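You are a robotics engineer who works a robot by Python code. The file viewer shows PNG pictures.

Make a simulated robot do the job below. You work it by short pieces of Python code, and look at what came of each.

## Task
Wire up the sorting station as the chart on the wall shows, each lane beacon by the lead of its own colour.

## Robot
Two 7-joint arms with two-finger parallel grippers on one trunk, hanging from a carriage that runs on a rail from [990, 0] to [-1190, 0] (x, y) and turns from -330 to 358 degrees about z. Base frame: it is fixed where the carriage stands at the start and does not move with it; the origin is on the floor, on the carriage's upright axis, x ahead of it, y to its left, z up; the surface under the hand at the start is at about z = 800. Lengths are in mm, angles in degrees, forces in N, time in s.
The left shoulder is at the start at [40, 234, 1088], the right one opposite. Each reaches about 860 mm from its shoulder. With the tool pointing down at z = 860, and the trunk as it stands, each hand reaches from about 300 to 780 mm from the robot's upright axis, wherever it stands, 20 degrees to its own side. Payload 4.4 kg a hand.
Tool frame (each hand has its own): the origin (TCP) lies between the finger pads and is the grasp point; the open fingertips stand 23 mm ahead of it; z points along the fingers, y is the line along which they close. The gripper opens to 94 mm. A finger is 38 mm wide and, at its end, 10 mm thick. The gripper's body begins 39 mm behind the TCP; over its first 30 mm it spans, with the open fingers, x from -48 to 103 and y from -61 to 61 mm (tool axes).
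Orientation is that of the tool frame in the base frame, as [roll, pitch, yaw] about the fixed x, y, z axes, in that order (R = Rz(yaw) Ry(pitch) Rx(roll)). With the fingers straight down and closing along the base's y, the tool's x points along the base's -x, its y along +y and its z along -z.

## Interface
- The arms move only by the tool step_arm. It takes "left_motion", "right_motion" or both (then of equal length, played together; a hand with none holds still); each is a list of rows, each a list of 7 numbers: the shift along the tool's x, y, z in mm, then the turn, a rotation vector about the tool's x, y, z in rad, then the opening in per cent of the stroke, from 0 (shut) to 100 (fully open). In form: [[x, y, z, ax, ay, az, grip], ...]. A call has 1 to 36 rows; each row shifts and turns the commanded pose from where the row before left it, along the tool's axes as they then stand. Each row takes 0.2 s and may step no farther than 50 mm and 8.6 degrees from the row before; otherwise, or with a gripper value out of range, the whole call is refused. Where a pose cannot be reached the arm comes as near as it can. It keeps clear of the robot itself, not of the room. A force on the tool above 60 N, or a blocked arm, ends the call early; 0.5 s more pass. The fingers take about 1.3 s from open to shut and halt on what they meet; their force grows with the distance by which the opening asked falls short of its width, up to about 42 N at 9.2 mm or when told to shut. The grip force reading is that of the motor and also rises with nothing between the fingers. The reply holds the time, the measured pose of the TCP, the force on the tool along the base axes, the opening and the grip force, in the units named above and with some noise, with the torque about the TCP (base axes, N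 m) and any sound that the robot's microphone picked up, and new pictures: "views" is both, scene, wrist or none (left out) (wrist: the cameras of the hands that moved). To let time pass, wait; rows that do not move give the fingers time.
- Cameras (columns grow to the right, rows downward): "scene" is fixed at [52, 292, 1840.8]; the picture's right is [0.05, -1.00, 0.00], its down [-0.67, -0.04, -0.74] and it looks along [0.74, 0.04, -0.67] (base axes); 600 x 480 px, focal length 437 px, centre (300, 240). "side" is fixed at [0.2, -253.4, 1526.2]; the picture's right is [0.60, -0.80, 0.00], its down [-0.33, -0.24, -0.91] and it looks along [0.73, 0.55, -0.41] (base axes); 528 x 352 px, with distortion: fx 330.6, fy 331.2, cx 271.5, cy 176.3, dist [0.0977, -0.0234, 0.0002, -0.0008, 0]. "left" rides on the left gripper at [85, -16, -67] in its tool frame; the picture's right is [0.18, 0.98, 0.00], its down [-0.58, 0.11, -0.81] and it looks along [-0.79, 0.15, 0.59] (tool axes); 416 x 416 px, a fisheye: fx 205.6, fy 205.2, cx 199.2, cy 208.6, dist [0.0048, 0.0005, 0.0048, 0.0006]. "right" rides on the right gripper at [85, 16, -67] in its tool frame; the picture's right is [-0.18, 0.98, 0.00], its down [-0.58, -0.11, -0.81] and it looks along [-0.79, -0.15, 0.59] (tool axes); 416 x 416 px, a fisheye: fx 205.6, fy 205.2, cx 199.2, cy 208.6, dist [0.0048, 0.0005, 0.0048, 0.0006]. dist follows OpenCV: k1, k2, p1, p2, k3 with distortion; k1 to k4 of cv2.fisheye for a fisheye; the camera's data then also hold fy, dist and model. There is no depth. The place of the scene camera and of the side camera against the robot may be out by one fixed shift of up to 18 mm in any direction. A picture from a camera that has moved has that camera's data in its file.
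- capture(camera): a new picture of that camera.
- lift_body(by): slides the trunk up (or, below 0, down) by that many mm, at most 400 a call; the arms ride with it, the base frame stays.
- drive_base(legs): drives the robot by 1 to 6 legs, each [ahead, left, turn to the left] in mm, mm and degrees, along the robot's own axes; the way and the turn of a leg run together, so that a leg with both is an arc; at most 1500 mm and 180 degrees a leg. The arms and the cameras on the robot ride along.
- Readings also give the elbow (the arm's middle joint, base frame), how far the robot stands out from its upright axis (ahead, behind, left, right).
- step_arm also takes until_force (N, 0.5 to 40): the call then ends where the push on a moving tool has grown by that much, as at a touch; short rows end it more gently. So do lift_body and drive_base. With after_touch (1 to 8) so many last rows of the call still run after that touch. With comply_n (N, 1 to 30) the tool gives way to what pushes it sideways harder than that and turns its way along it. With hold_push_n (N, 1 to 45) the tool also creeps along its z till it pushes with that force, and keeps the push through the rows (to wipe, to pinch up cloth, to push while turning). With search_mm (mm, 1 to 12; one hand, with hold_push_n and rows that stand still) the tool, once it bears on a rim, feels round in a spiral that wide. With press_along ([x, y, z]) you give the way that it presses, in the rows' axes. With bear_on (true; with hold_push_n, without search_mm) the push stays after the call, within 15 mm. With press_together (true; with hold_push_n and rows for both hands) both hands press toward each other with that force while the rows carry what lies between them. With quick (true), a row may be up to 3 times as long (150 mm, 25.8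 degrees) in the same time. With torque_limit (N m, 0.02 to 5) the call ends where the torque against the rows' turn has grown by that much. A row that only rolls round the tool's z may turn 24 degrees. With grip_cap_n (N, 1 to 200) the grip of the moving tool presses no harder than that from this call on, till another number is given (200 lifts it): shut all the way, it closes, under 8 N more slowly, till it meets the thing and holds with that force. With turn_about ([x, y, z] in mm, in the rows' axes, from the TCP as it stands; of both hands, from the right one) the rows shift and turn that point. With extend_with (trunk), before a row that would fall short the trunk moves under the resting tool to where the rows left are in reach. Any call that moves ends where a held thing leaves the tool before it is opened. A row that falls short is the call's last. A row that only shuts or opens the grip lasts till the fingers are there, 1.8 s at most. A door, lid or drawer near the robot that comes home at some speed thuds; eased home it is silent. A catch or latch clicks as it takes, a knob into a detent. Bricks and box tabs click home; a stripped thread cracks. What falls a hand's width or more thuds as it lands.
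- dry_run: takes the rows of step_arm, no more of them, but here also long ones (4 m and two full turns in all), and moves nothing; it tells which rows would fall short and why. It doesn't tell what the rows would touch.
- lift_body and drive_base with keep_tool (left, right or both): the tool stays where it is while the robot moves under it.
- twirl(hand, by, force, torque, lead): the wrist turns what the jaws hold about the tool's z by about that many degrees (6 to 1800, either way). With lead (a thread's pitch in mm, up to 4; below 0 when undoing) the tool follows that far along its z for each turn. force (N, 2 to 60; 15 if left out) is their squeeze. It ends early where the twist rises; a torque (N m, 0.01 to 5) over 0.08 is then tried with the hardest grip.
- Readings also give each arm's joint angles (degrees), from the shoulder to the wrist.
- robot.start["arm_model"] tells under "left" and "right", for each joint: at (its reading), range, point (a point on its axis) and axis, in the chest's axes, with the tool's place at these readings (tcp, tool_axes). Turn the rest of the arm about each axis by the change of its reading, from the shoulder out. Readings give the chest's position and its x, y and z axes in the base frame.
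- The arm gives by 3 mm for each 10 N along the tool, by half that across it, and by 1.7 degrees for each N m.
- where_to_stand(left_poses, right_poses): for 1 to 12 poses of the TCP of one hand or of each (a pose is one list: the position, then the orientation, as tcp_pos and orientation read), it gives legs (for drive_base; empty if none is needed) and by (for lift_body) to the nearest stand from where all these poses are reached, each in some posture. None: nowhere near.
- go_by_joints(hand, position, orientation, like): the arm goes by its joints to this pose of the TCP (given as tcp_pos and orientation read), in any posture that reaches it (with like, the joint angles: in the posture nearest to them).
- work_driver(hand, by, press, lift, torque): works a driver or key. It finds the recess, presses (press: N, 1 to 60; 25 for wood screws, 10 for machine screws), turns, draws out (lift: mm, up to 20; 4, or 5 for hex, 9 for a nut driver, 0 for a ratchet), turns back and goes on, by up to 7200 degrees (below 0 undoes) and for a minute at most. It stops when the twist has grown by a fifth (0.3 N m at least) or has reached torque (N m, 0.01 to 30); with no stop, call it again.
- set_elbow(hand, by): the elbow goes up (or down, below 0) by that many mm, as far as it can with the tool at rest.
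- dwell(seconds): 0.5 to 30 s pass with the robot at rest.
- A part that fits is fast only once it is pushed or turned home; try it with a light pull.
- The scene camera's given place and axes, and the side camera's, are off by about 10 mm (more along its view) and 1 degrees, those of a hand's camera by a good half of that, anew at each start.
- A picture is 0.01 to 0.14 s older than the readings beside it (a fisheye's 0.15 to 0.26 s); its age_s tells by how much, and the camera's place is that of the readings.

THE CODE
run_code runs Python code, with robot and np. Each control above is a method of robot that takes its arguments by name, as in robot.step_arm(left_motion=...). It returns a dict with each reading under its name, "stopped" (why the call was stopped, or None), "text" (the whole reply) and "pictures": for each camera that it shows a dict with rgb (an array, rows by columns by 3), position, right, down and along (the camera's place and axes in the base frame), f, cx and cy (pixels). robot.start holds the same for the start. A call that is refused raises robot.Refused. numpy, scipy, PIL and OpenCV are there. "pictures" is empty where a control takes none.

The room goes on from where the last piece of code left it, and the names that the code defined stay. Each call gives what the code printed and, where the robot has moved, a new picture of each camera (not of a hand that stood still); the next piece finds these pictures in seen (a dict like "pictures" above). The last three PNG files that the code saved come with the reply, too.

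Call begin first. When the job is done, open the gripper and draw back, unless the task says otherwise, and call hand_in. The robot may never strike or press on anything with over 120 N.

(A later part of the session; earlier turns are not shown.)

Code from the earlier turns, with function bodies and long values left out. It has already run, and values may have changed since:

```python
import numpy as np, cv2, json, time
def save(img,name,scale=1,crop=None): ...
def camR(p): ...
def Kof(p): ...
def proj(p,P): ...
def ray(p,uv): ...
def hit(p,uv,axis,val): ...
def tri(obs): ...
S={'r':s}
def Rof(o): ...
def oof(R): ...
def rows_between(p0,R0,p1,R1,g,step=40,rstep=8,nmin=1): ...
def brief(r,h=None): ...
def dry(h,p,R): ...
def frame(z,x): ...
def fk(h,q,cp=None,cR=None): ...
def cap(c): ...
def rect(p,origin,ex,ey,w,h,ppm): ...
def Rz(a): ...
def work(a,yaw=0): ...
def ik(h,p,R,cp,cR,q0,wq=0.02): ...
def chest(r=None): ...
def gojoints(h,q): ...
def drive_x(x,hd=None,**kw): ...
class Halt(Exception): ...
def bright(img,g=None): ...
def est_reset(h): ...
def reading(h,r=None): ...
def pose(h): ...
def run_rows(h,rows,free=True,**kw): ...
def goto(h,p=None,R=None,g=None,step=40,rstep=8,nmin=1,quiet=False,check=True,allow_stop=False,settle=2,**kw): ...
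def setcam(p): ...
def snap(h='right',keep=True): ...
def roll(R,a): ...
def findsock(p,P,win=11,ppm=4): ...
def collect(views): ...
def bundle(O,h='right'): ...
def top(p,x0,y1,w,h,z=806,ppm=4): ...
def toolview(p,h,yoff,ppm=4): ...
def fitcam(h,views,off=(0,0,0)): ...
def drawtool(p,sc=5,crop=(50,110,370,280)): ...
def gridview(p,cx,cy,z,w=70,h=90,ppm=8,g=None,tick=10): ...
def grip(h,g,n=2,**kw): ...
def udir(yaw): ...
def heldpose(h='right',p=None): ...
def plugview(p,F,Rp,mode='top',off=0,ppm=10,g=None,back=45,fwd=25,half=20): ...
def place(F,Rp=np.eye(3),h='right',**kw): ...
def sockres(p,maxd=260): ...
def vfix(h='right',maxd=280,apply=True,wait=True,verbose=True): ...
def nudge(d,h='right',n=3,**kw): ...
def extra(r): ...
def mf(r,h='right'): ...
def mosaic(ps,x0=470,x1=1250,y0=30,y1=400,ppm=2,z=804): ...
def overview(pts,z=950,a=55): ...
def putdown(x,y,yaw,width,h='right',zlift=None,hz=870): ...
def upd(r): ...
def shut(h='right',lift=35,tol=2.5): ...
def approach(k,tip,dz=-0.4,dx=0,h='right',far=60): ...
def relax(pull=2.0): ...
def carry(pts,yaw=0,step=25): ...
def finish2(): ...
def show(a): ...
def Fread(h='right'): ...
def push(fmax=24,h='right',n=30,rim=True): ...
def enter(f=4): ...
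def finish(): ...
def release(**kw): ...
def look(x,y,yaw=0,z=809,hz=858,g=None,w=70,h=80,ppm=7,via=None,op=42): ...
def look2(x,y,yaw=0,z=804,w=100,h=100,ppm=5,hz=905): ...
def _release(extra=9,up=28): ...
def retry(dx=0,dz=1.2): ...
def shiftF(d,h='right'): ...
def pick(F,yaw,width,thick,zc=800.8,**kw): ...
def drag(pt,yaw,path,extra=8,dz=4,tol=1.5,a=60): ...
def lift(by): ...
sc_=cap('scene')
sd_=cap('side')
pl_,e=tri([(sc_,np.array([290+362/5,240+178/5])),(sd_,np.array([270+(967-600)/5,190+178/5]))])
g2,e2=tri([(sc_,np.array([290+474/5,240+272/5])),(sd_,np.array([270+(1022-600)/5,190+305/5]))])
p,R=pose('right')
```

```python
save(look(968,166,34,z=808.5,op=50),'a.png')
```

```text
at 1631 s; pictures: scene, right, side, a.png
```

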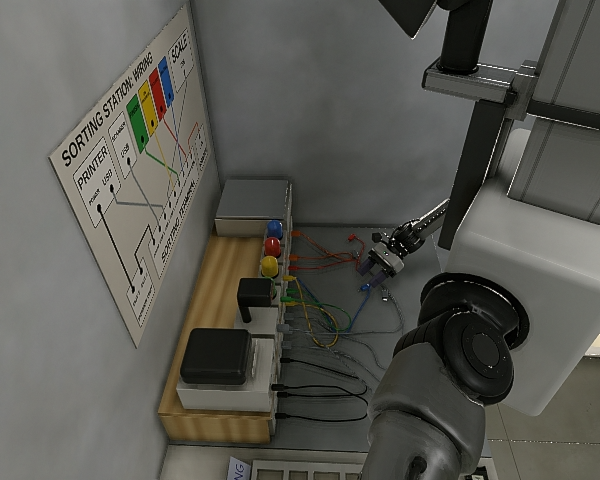

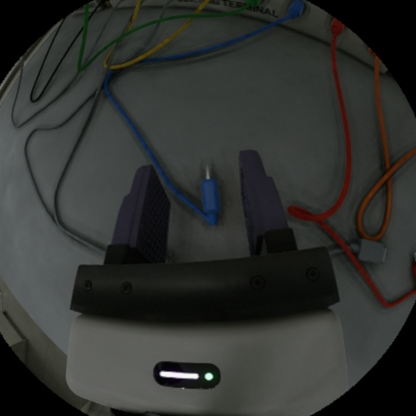

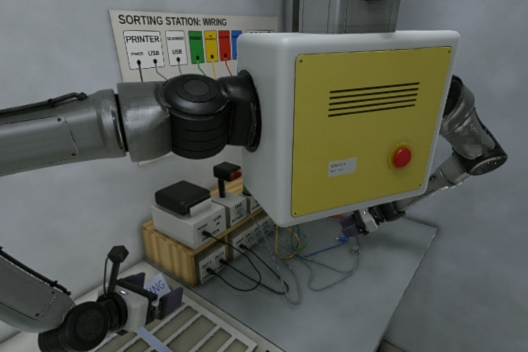

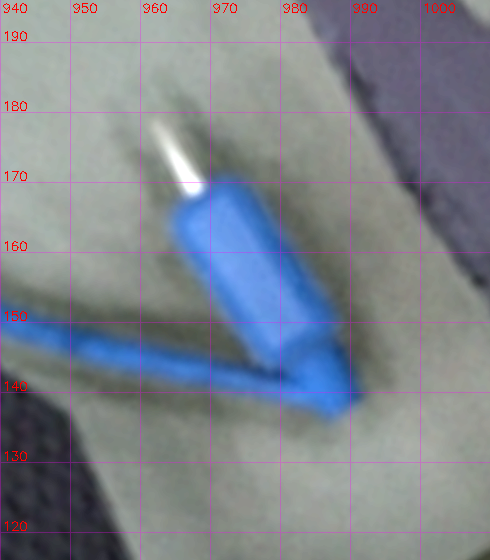

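```python
pick((970,166.8),32,13.5,13.4,a=45,back=8,zc=803,extra=7,lift=10)
carry([(982,174,820)],yaw=0)
putdown(998,163,-38,13.5)
save(look(998,163,-38,z=808.5,op=50,w=90),'a.png')
```

```text
grip width 11.8 [0.4, -0.2, -1.2]
put at [997.77 163.25 808.83] [-0.4, 0.6, 0.3]
at 1648 s; pictures: scene, right, side, a.png
```

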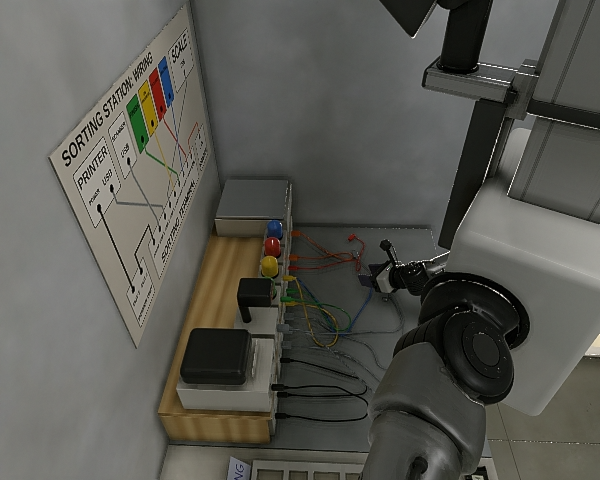

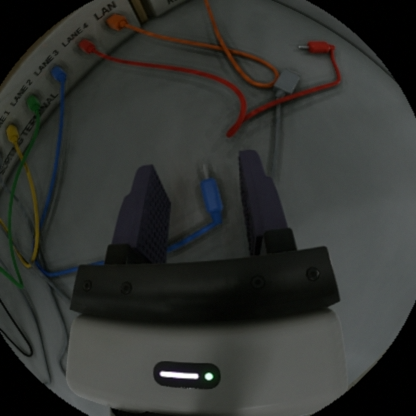

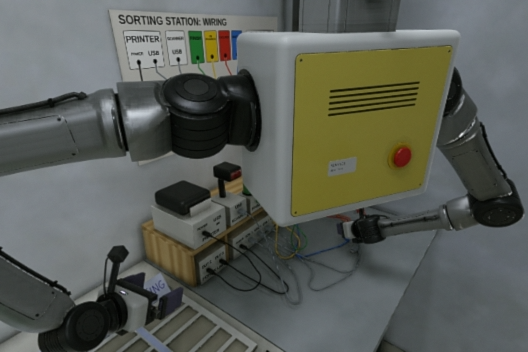

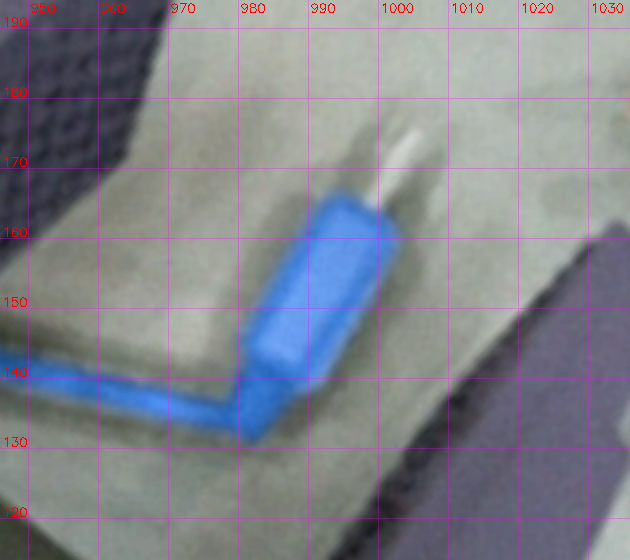

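```python
pick((998,163.3),-30.5,13.5,13.4,a=56,back=22.7,extra=8,lift=50)
carry([(1020,190,930)],yaw=-15);carry([(1010,250,990),(997,310,982)])
a=approach('BLU',14,dz=1.0)
save(a,'a.png');brief(S['r'],'right')
```

```text
grip width 11.8 [0.5, 0.1, -0.3]
vfix ['RED', 'BLU', 'SCALE'] [-0.49 -1.04  0.52  0.01 -0.03  0.04] rms 0.57
vfix ['RED', 'SCALE'] [ 0.58  0.44 -0.45 -0.01 -0.03  0.01] rms 0.41
pre [ -0.23 -16.56  -0.3 ] w 11.4
r p [996.4, 351.2, 998.7] o [179.9, -56.2, 89.9] F [-0.6, -1.0, -0.1] w 11.4 gf 42.5 el [1072.1, -74.6, 1218.6] q [42, 54, -76, 101, 9, -22, -123]
at 1672 s; pictures: scene, right, side, a.png
```

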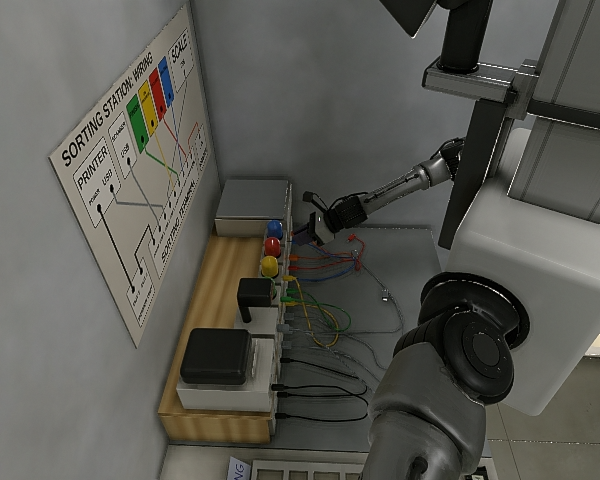

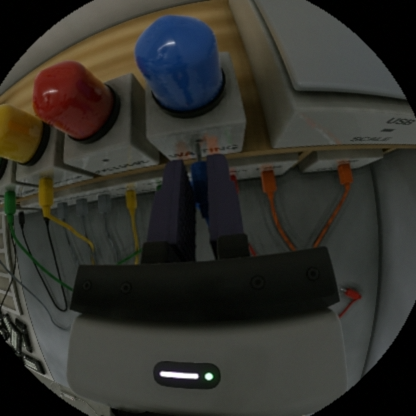

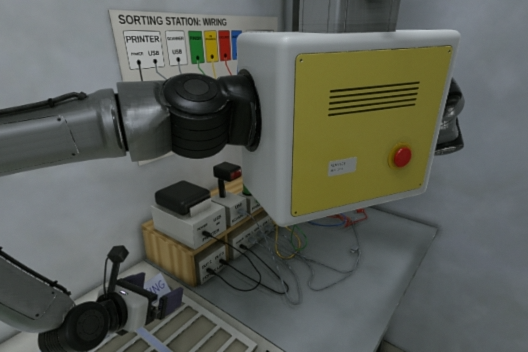

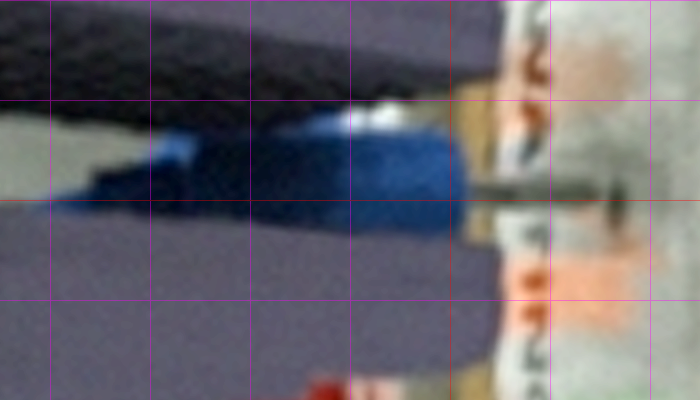

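```python
shiftF([-0.9,0.3,0])
a=approach('BLU',14,dz=1.0,far=24)
b=finish()
if b is not None:
    goto('right',[1000,190,1020],quiet=True,until_force=4)
    goto('right',[1010,70,945],quiet=True,until_force=4)
    ps=overview([(1100,70),(900,0)],z=940)
    save(mosaic(ps,x0=680,x1=1280,y0=0,y1=380,ppm=2.2),'b.png')
save(np.hstack([a,show(b)]),'a.png')
```

```text
vfix ['RED', 'SCALE'] [-0.2  -0.59 -0.17 -0.02 -0.05  0.18] rms 0.54
vfix ['RED', 'SCALE'] [ 0.79 -0.25 -0.36 -0.02 -0.03 -0.1 ] rms 0.48
pre [ -0.14 -16.37   0.67] w 11.4
entered 5.0 [ 1.29 -0.21 -3.66]
  heard: snap t 1688.5
9.0(1,-2,-3) 7.0(0,-3,-1) 5.2(-0,-3,-2) 4.7(-1,-6,0) 5.6(-1,-7,1) 5.2(-1,-9,2) 2.8(-0,-10,1) 3.8(-1,-12,1) 1.2(-1,-9,-1) -0.0(-2,-10,-1) -0.1(-0,-13,1)
pull [ 0.93  2.27 -4.16] [998.1, 366.7, 999.9] steps 3
held True F-T [-0.03 -0.23 -0.56] [ 0.69  2.15 -3.9 ]
at 1718 s; pictures: scene, right, side, b.png, a.png
```

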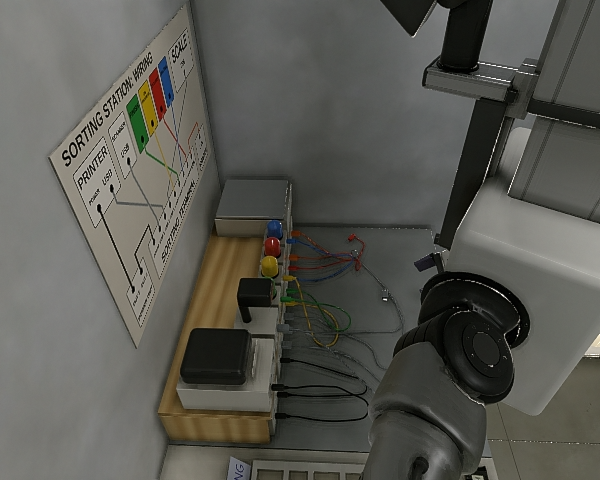

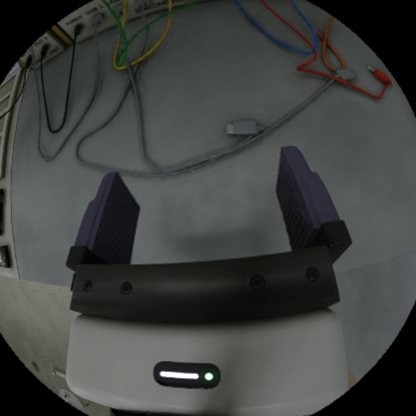

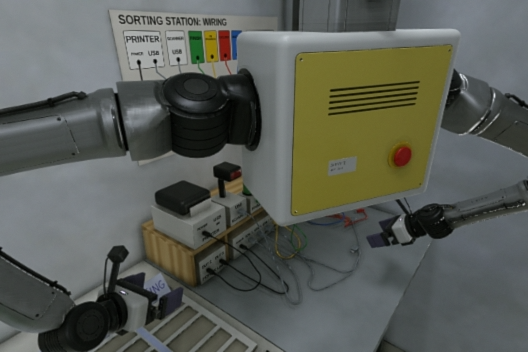

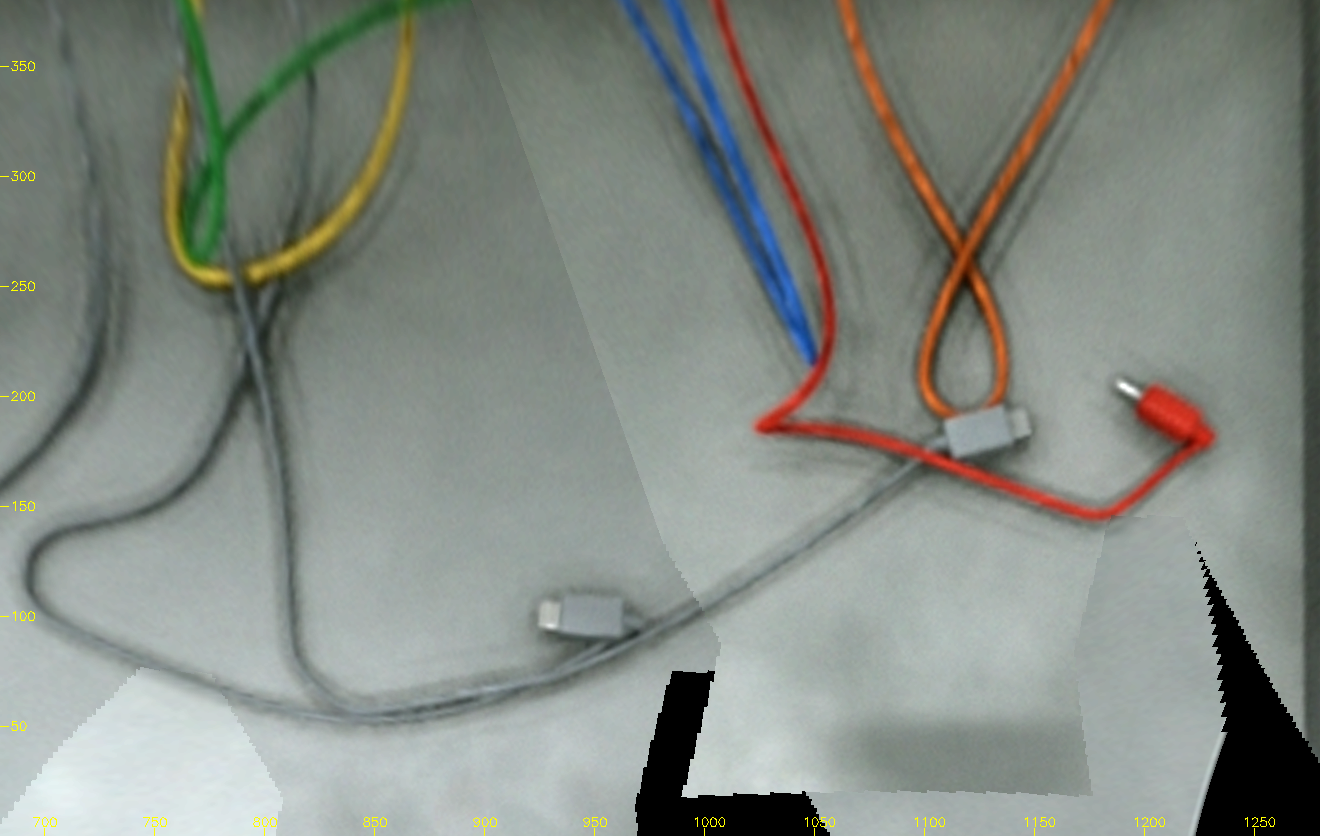

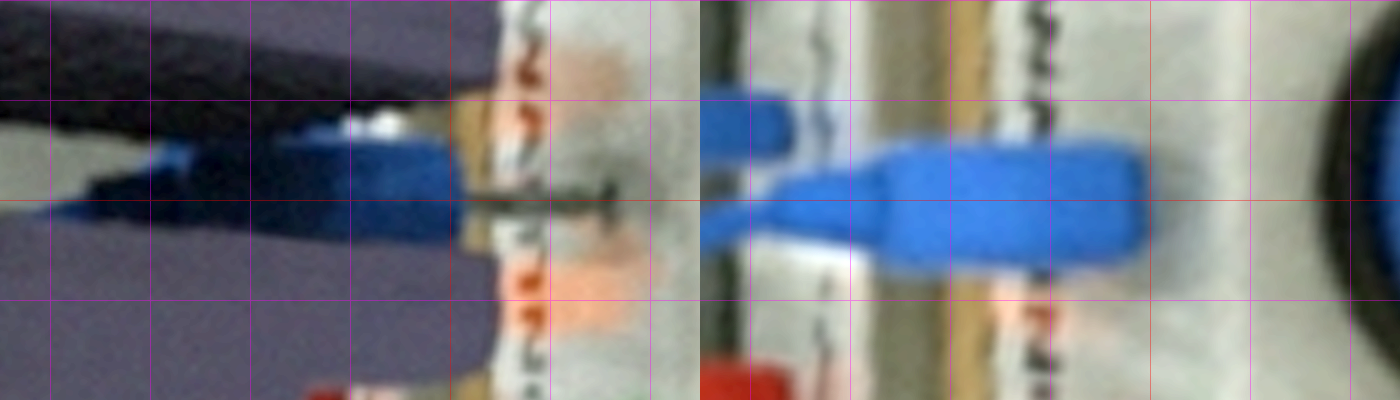

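```python
goto('right',[1120,110,935],work(60,-40),quiet=True)
save(look2(1200,165,-50,z=806,w=110,h=100,ppm=6,hz=880),'a.png');brief(S['r'],'right')
```

```text
r p [1174.4, 142.1, 879.9] o [-179.8, -60.1, 40.1] F [0.7, -0.3, -0.2] w 75.2 gf 0.1 el [974.3, -209.7, 1135.4] q [-6, 48, -26, 85, -33, -30, -85]
at 1722 s; pictures: scene, right, side, a.png
```

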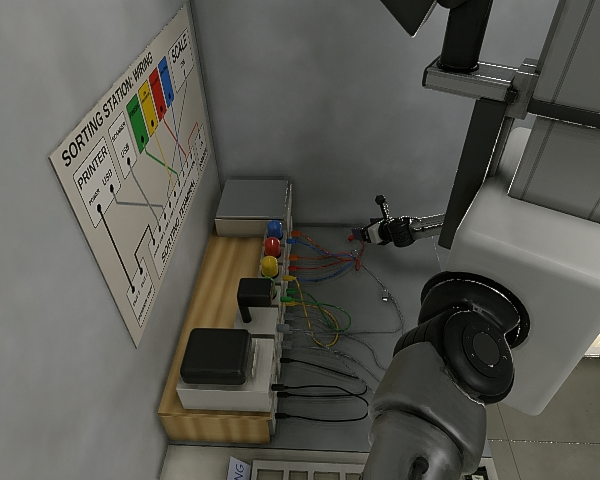

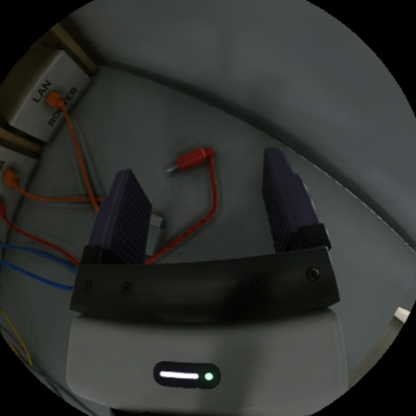

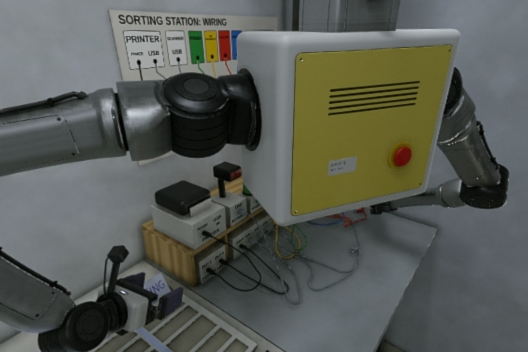

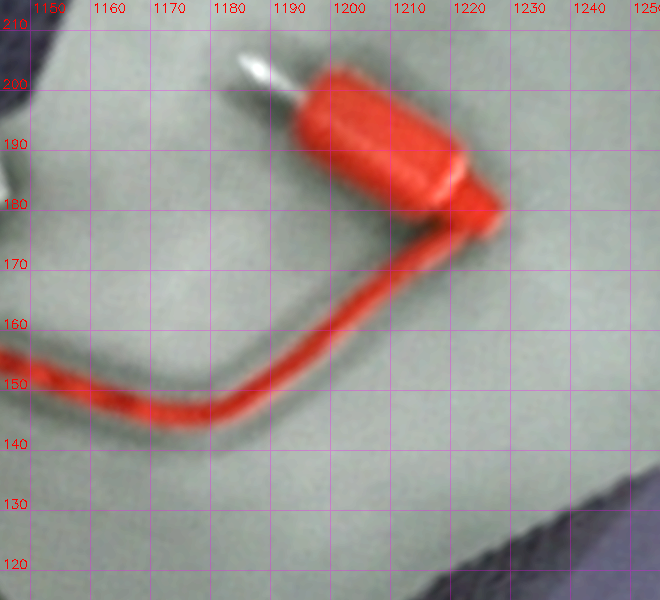

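```python
drag((1195,156.5),-52,[(1175,110,-50),(1115,50,-50)],a=58,dz=3)
goto('right',[1090,40,905],work(60,-30),g=80,quiet=True)
save(look2(1140,110,-30,z=808,w=170,h=160,ppm=4,hz=905),'a.png')
```

```text
grip width 1.7 [-0.4, 0.2, -0.3]
at 1743 s; pictures: scene, right, side, a.png
```

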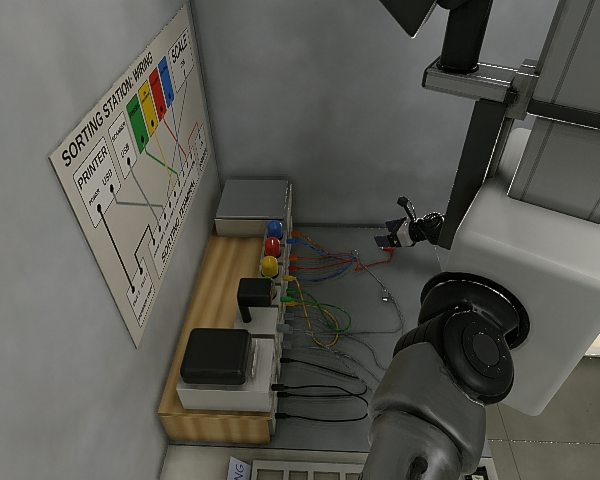

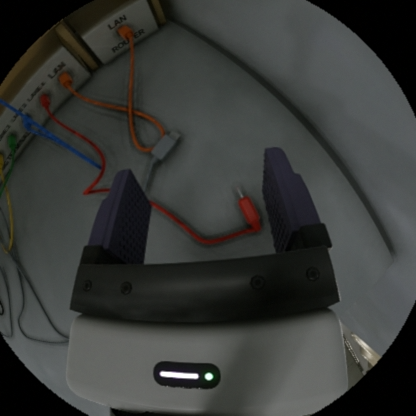

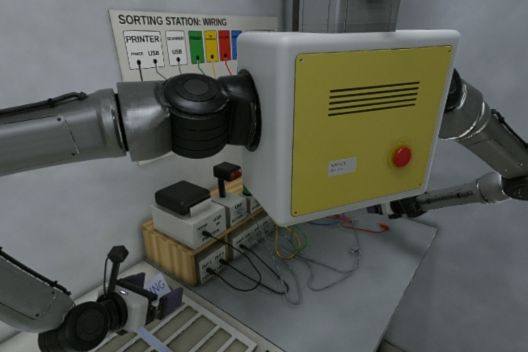

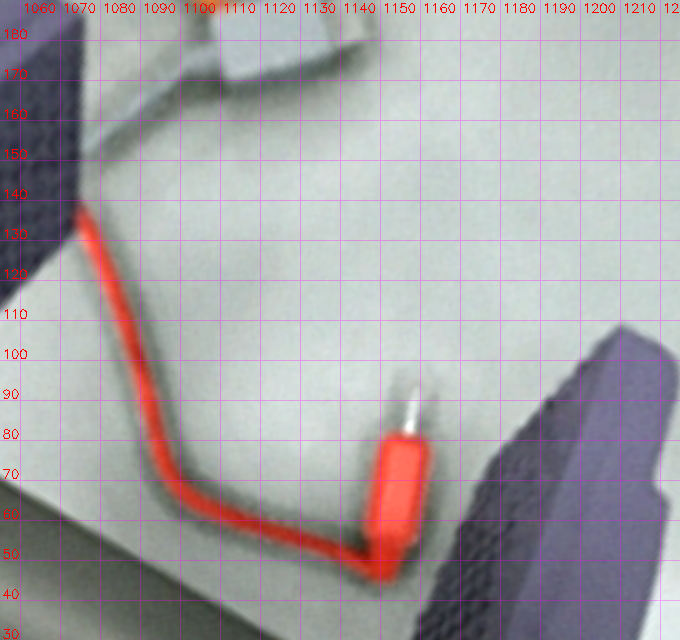

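```python
save(look(1157,80,-10,z=808.5,op=50),'a.png');brief(S['r'],'right')
```

```text
r p [1151.6, 53.0, 857.0] o [-179.9, -59.9, 79.9] F [-0.4, 1.0, 0.1] w 47.5 gf 0.0 el [907.1, -256.4, 1105.2] q [-20, 37, 8, 74, -61, 33, -94]
at 1746 s; pictures: scene, right, side, a.png
```

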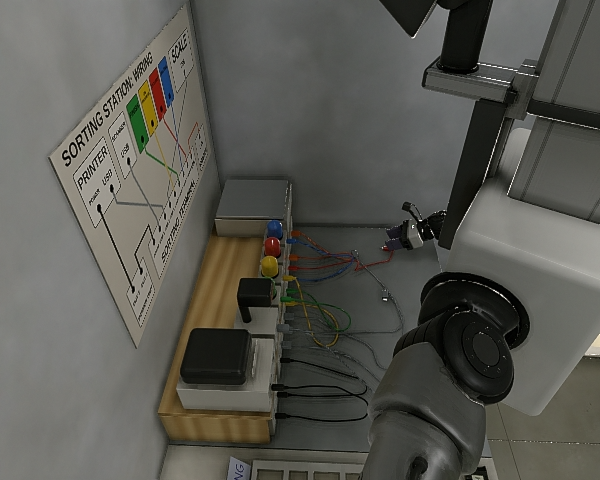

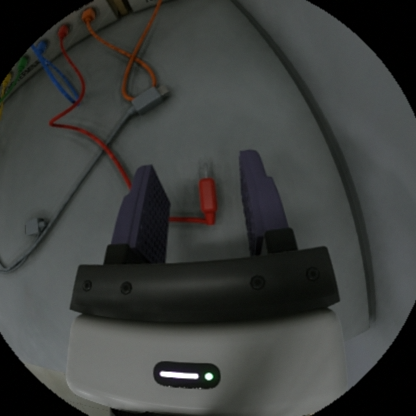

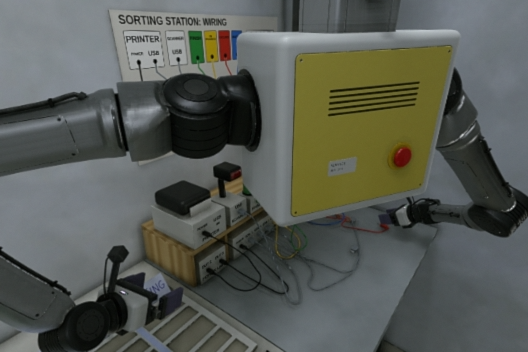

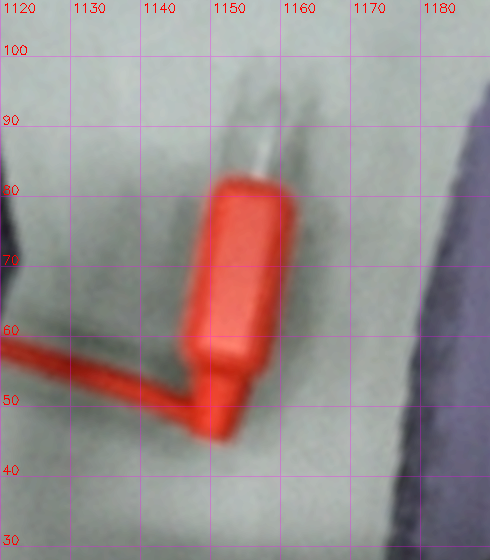

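```python
pick((1156.5,81.3),-10.5,13.5,13.4,back=20.5,extra=8,zc=801.6,lift=60)
carry([(1080,130,950),(940,190,990),(922.5,300,985)])
a=approach('RED',14,dz=0.7)
save(a,'a.png');brief(S['r'],'right')
```

```text
grip width 11.8 [-0.9, -0.3, -0.4]
vfix ['RED'] [-0.61 -0.3  -0.09 -0.01  0.01  0.02] rms 0.37
vfix: no sockets
pre [  0.06 -17.12   0.05] w 11.8
r p [923.2, 348.9, 1000.2] o [179.9, -60.1, 90.2] F [0.0, -0.8, -0.6] w 11.8 gf 41.9 el [1052.7, -78.3, 1177.5] q [33, 49, -71, 108, -4, -31, -117]
at 1776 s; pictures: scene, right, side, a.png
```

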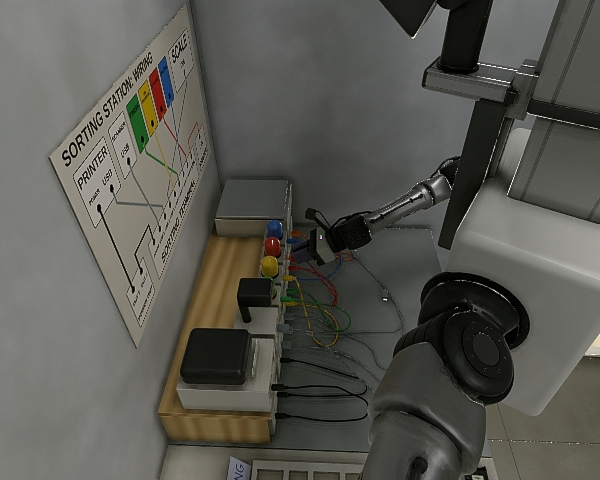

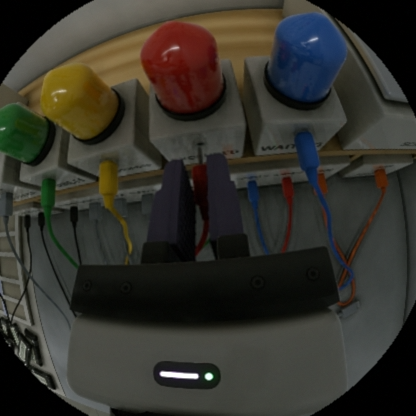

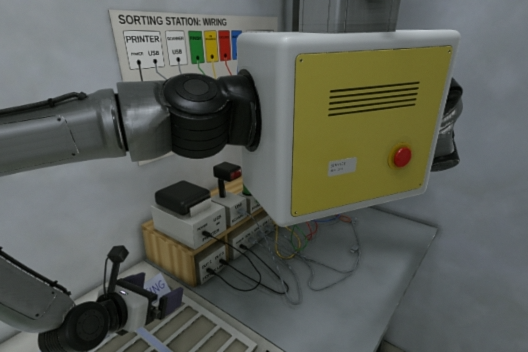

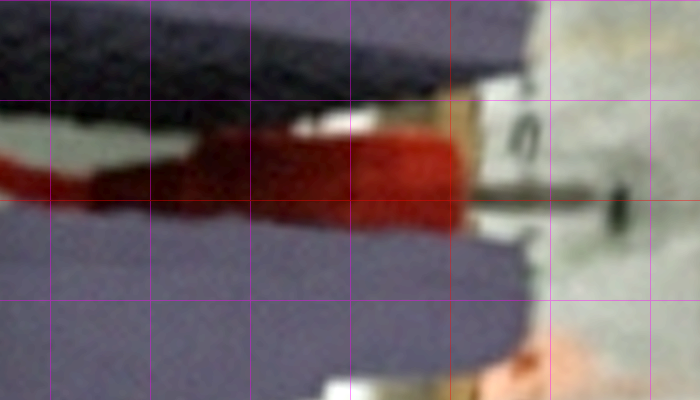

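```python
S['T']=S['T']+[1.4,0,0]
nudge([1.4,0,0]);p=vfix(apply=False);F,Rp=heldpose();a=plugview(p,F,Rp)
b=finish()
if b is not None:
    goto('right',[925,190,1020],quiet=True,until_force=4)
    goto('right',[980,70,945],quiet=True,until_force=4)
    ps=overview([(1080,80),(900,0)],z=940)
    save(mosaic(ps,x0=680,x1=1280,y0=0,y1=380,ppm=2.2),'b.png')
save(np.hstack([a,show(b)]),'a.png')
```

```text
vfix: no sockets
entered 3.7 [-1.91 -0.05  0.65]
  heard: snap t 1789.4
10.2(-3,-4,2) 7.9(-2,-3,2) 6.8(-2,-3,2) 6.3(-1,-5,2) 5.3(-2,-7,3) 4.8(-1,-8,2) 4.9(-2,-10,2) 3.9(-0,-11,3) 0.3(-1,-9,-1) 1.3(-1,-9,-1) 0.9(-1,-12,1)
pull [ 2.81  2.12 -4.21] [923.9, 366.0, 1000.6] steps 3
held True F-T [ 0.13 -0.85  0.84] [ 1.1   0.76 -4.24]
at 1819 s; pictures: scene, right, side, b.png, a.png
```

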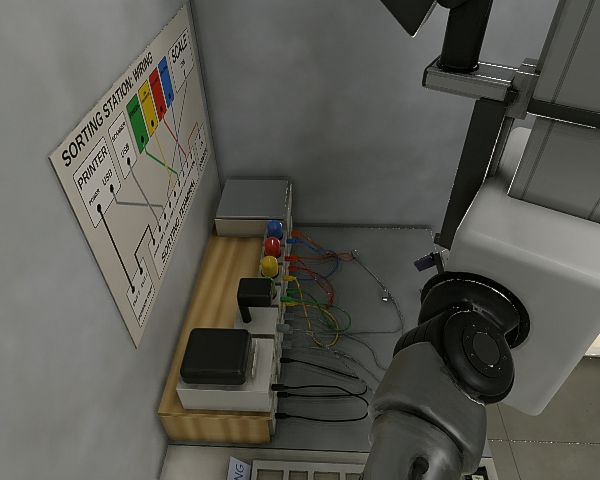

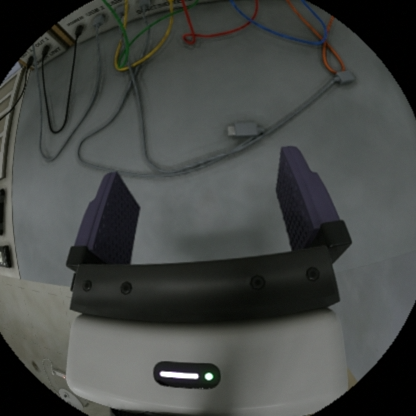

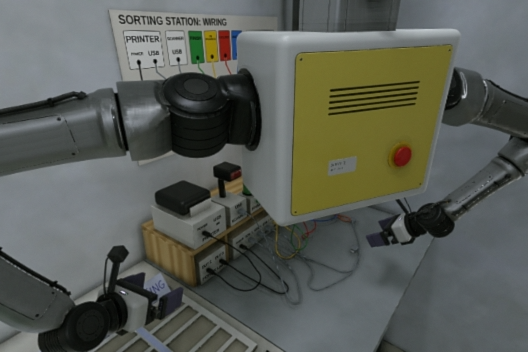

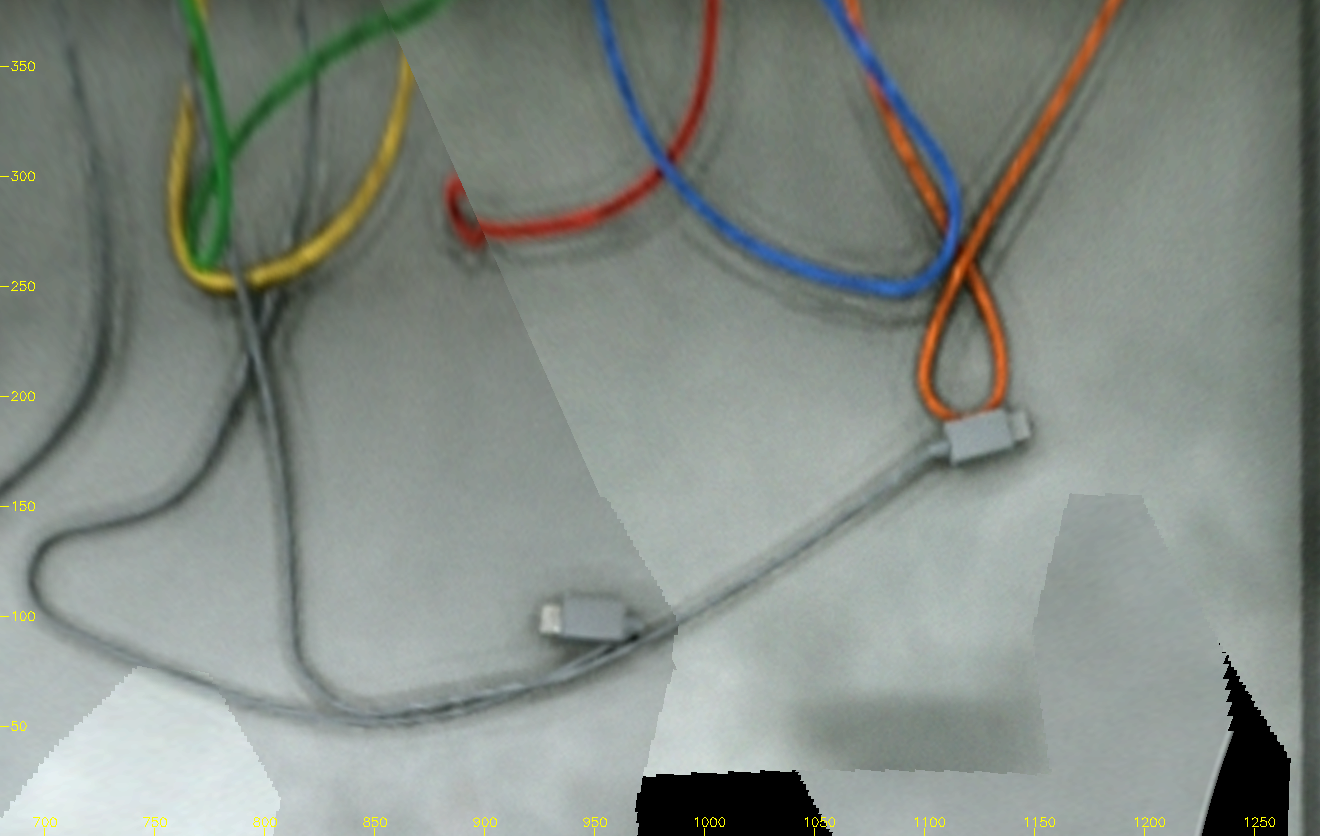

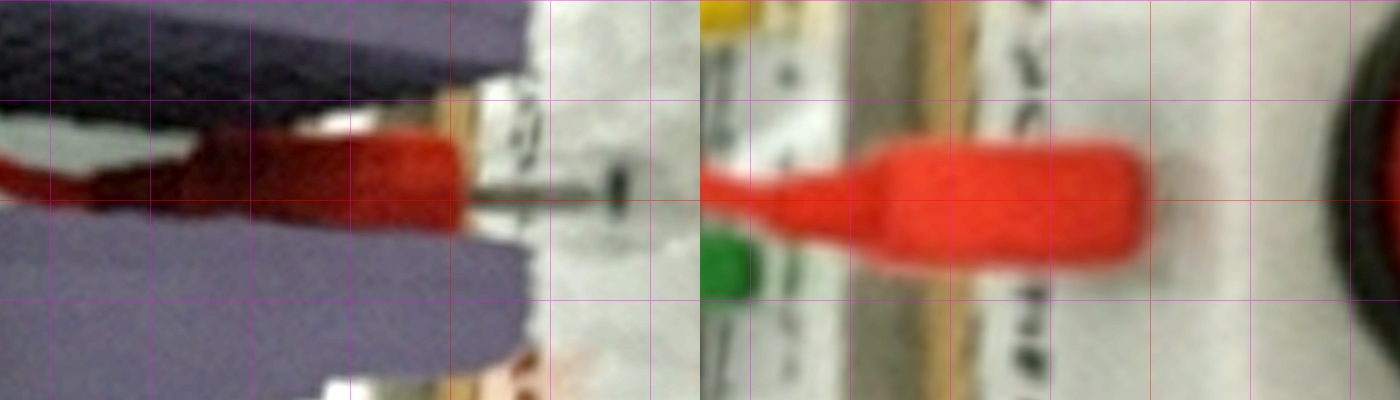

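```python
save(look2(1085,165,-57,z=805,w=130,h=100,ppm=5,hz=885),'a.png');brief(S['r'],'right')
```

```text
r p [1055.2, 145.8, 884.3] o [-179.8, -60.1, 33.0] F [-0.2, 0.3, 1.2] w 74.8 gf 0.1 el [959.2, -215.8, 1121.6] q [-7, 46, -39, 100, -37, -57, -79]
at 1822 s; pictures: scene, right, side, a.png
```

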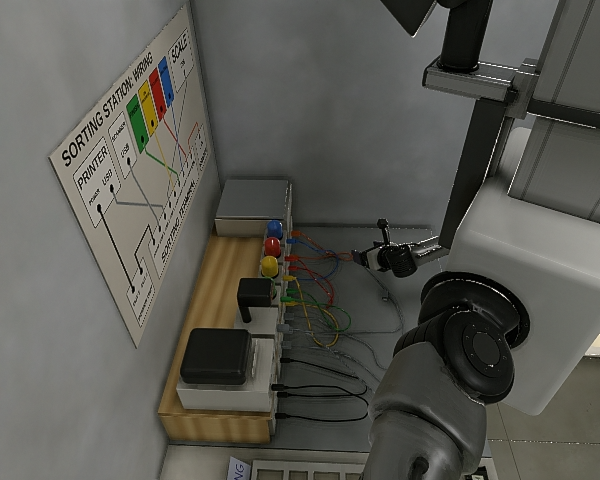

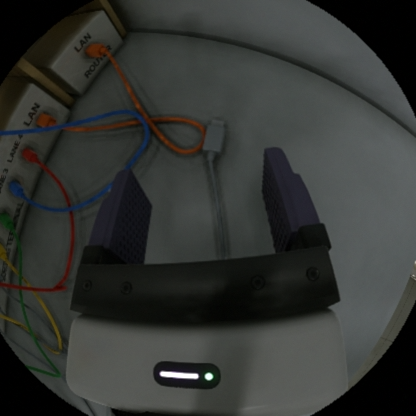

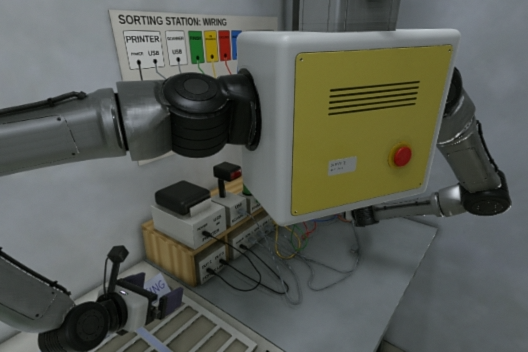

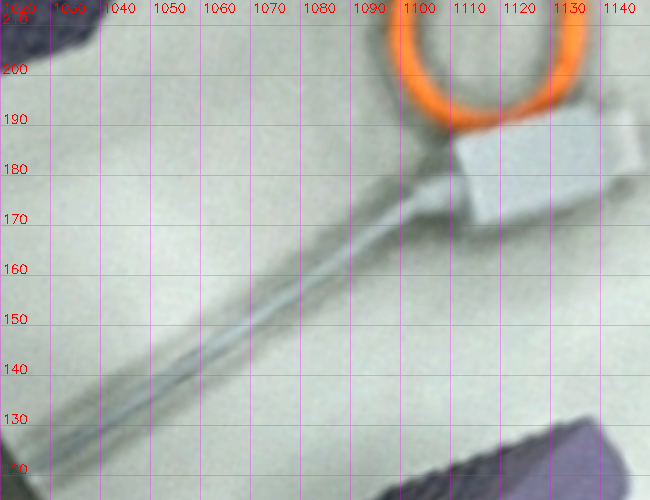

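```python
drag((1072,152.5),-54,[(1072,115,-54),(1068,80,-50)],a=58,dz=2)
save(look2(1110,120,-40,z=810,w=110,h=100,ppm=6,hz=880),'a.png')
```

```text
grip width 1.9 [-0.2, 0.1, 0.0]
at 1839 s; pictures: scene, right, side, a.png
```

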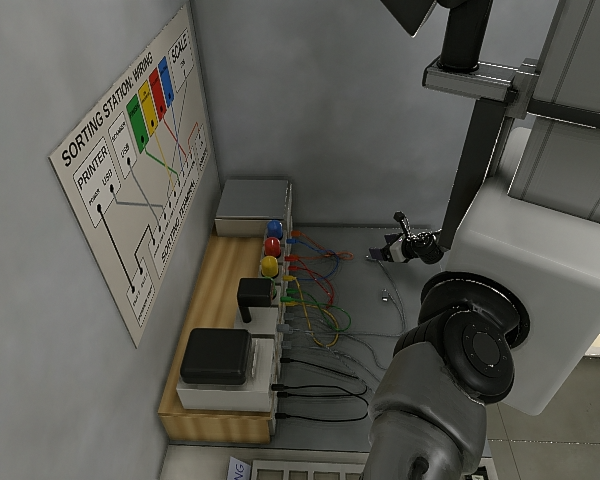

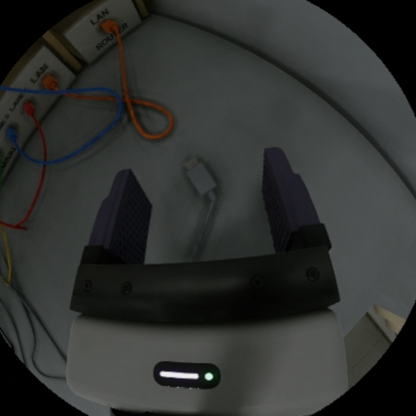

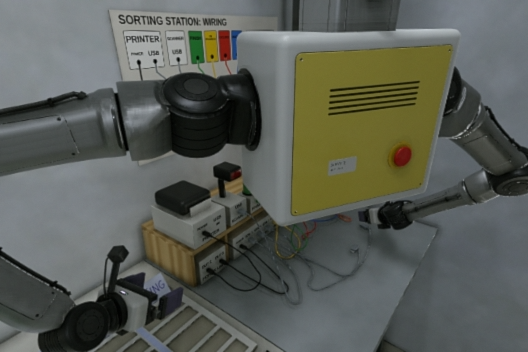

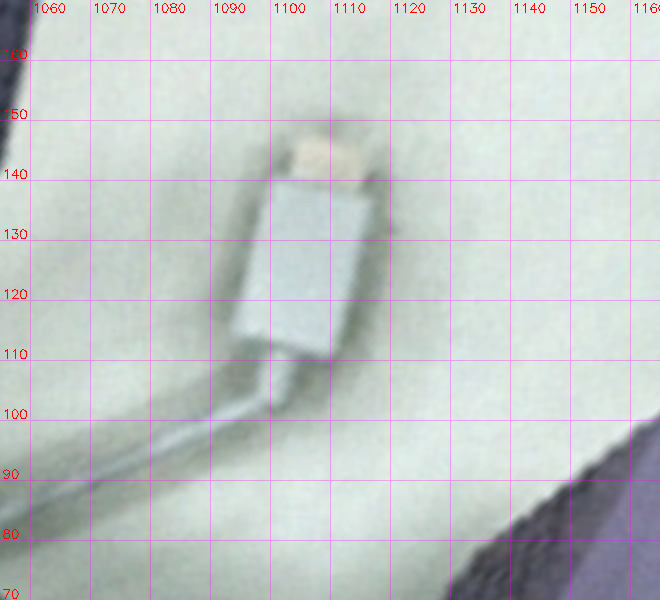

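```python
goto('right',[1102,110,862],work(60,-14),g=45,quiet=True);p=vfix(verbose=False);c=gridview(p,1106,126,810,60,60,7)
pick((1108.8,138.5),-14,18,9,lift=60)
carry([(1050,130,950),(800,130,985),(620,170,990),(589.5,300,985)],step=25)
a=approach('PUSB',9,dz=0.2)
save(c,'c.png');save(a,'a.png');brief(S['r'],'right')
```

```text
grip width 16.8 [-0.3, -0.1, -0.7]
vfix ['PUSB'] [-0.13 -0.36 -0.15 -0.01  0.    0.01] rms 0.22
vfix: no sockets
pre [  0.03 -12.2    0.03] w 16.8
r p [590.0, 352.6, 1001.0] o [-179.8, -60.2, 90.0] F [-0.5, 0.1, 0.3] w 16.8 gf 42.7 el [785.7, -38.8, 1022.0] q [7, 7, -66, 110, -30, -59, -135]
at 1881 s; pictures: scene, right, side, c.png, a.png
```

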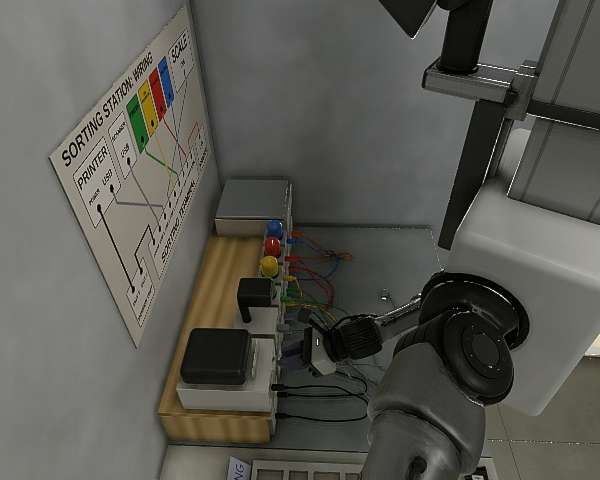

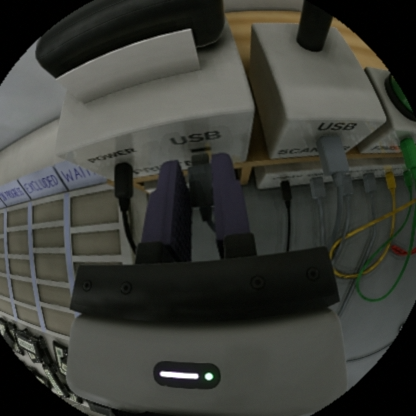

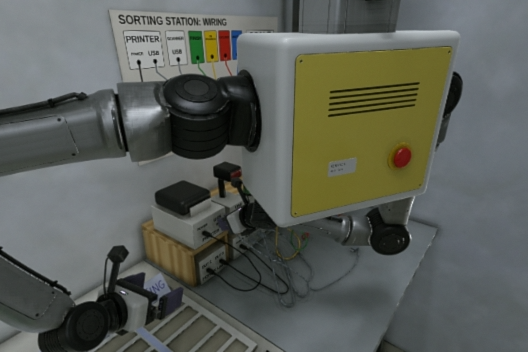

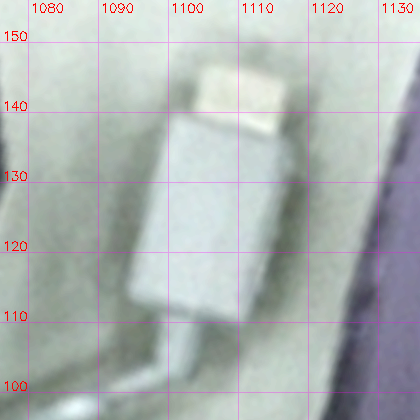

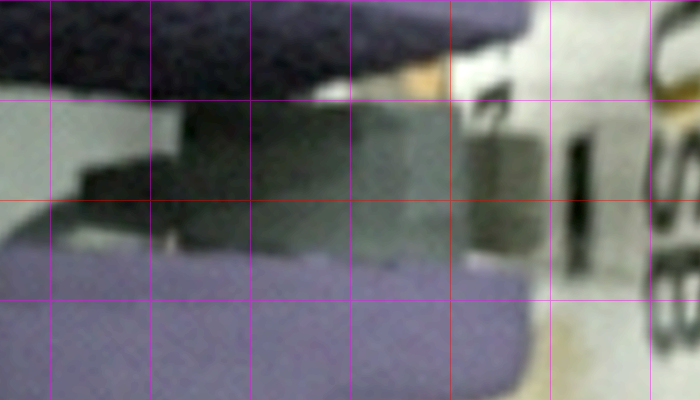

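```python
S['T']=S['T']+[0.7,0,0];nudge([0.7,0,0])
b=finish()
if b is not None:
    goto('right',[592,170,1025],quiet=True,until_force=4)
    goto('right',[600,40,960],quiet=True,until_force=4)
    ps=overview([(680,0),(900,-10)],z=945)
    save(mosaic(ps,x0=500,x1=1100,y0=0,y1=380,ppm=2.2),'b.png')
save(show(b),'a.png')
```

```text
entered 3.3 [ 0.23 -1.97 -0.09]
  heard: snap t 1891.9
5.6(-1,-4,1) 5.3(-1,-5,-0) 3.9(1,-7,-0) 3.9(1,-9,2) 3.1(-0,-10,1) 1.4(-0,-10,1) -0.7(-0,-9,1) -1.6(0,-11,1) -1.7(-0,-13,2)
pull [ 0.15  2.52 -4.37] [591.2, 368.1, 1000.8] steps 3
held True F-T [ 0.88  1.7  -0.19] [ 0.14  0.1  -3.73]
at 1923 s; pictures: scene, right, side, b.png, a.png
```

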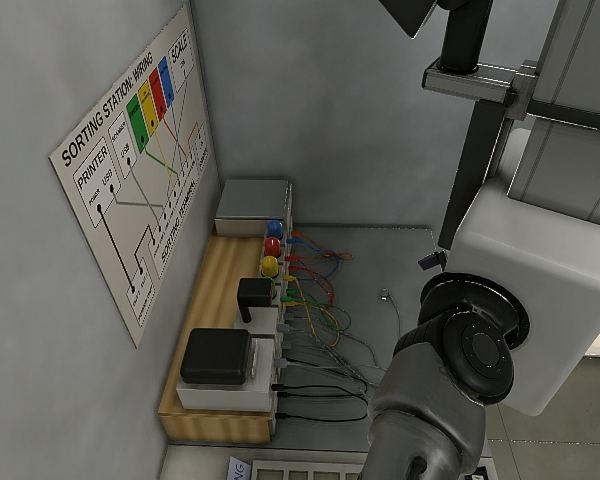

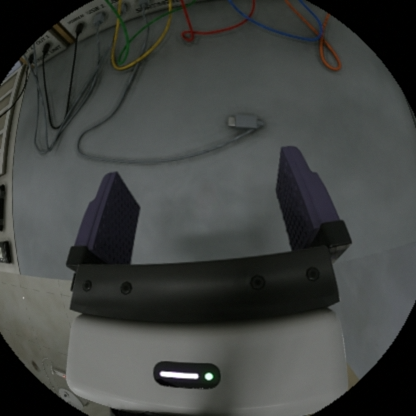

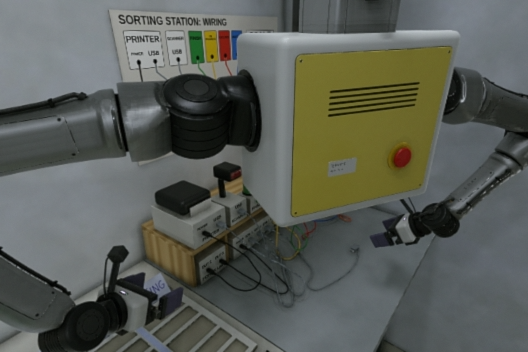

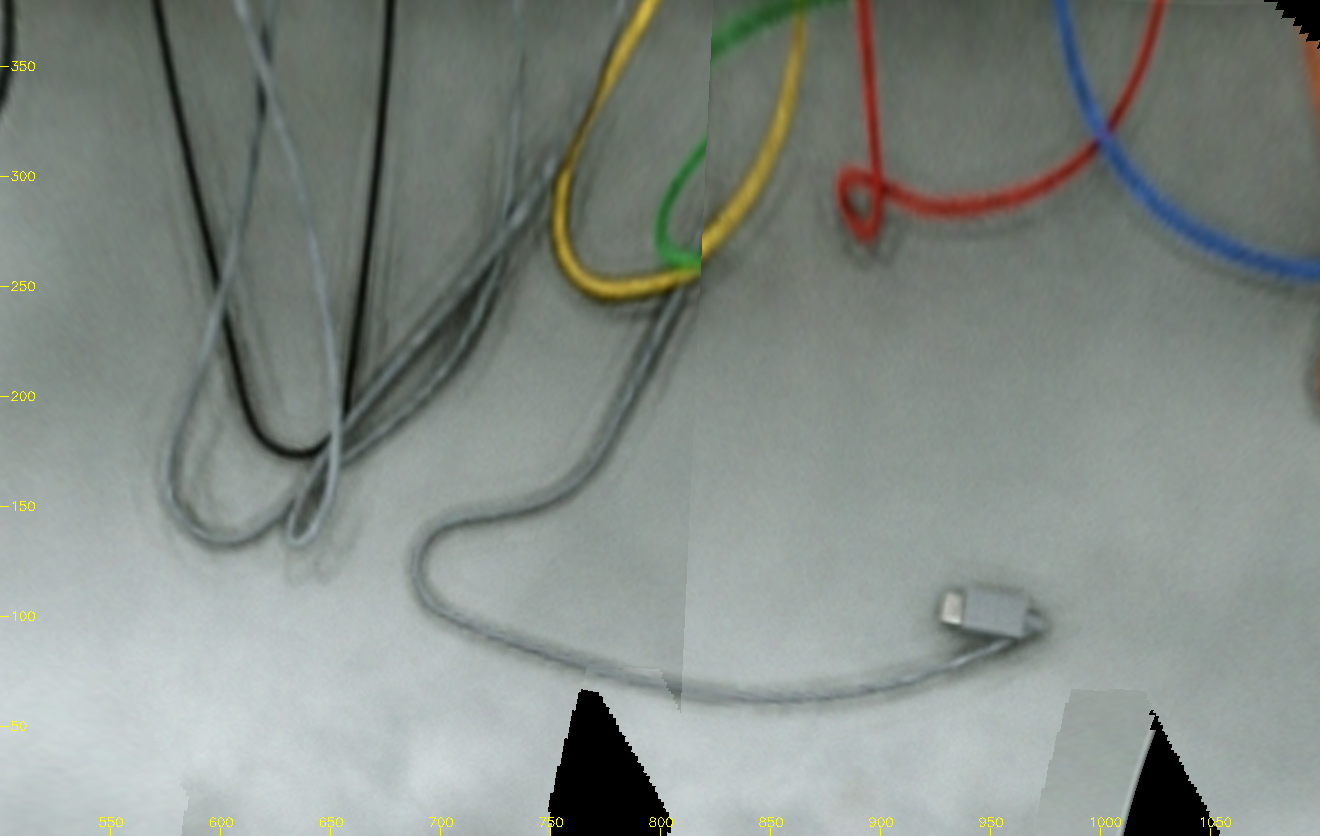

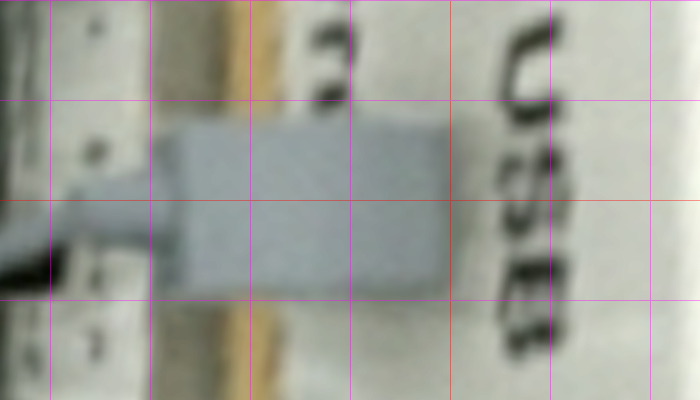

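```python
im=look2(945,100,83,w=160,h=160,ppm=5,hz=905)
save(im,'a.png')
```

```text
at 1929 s; pictures: scene, right, side, a.png
```

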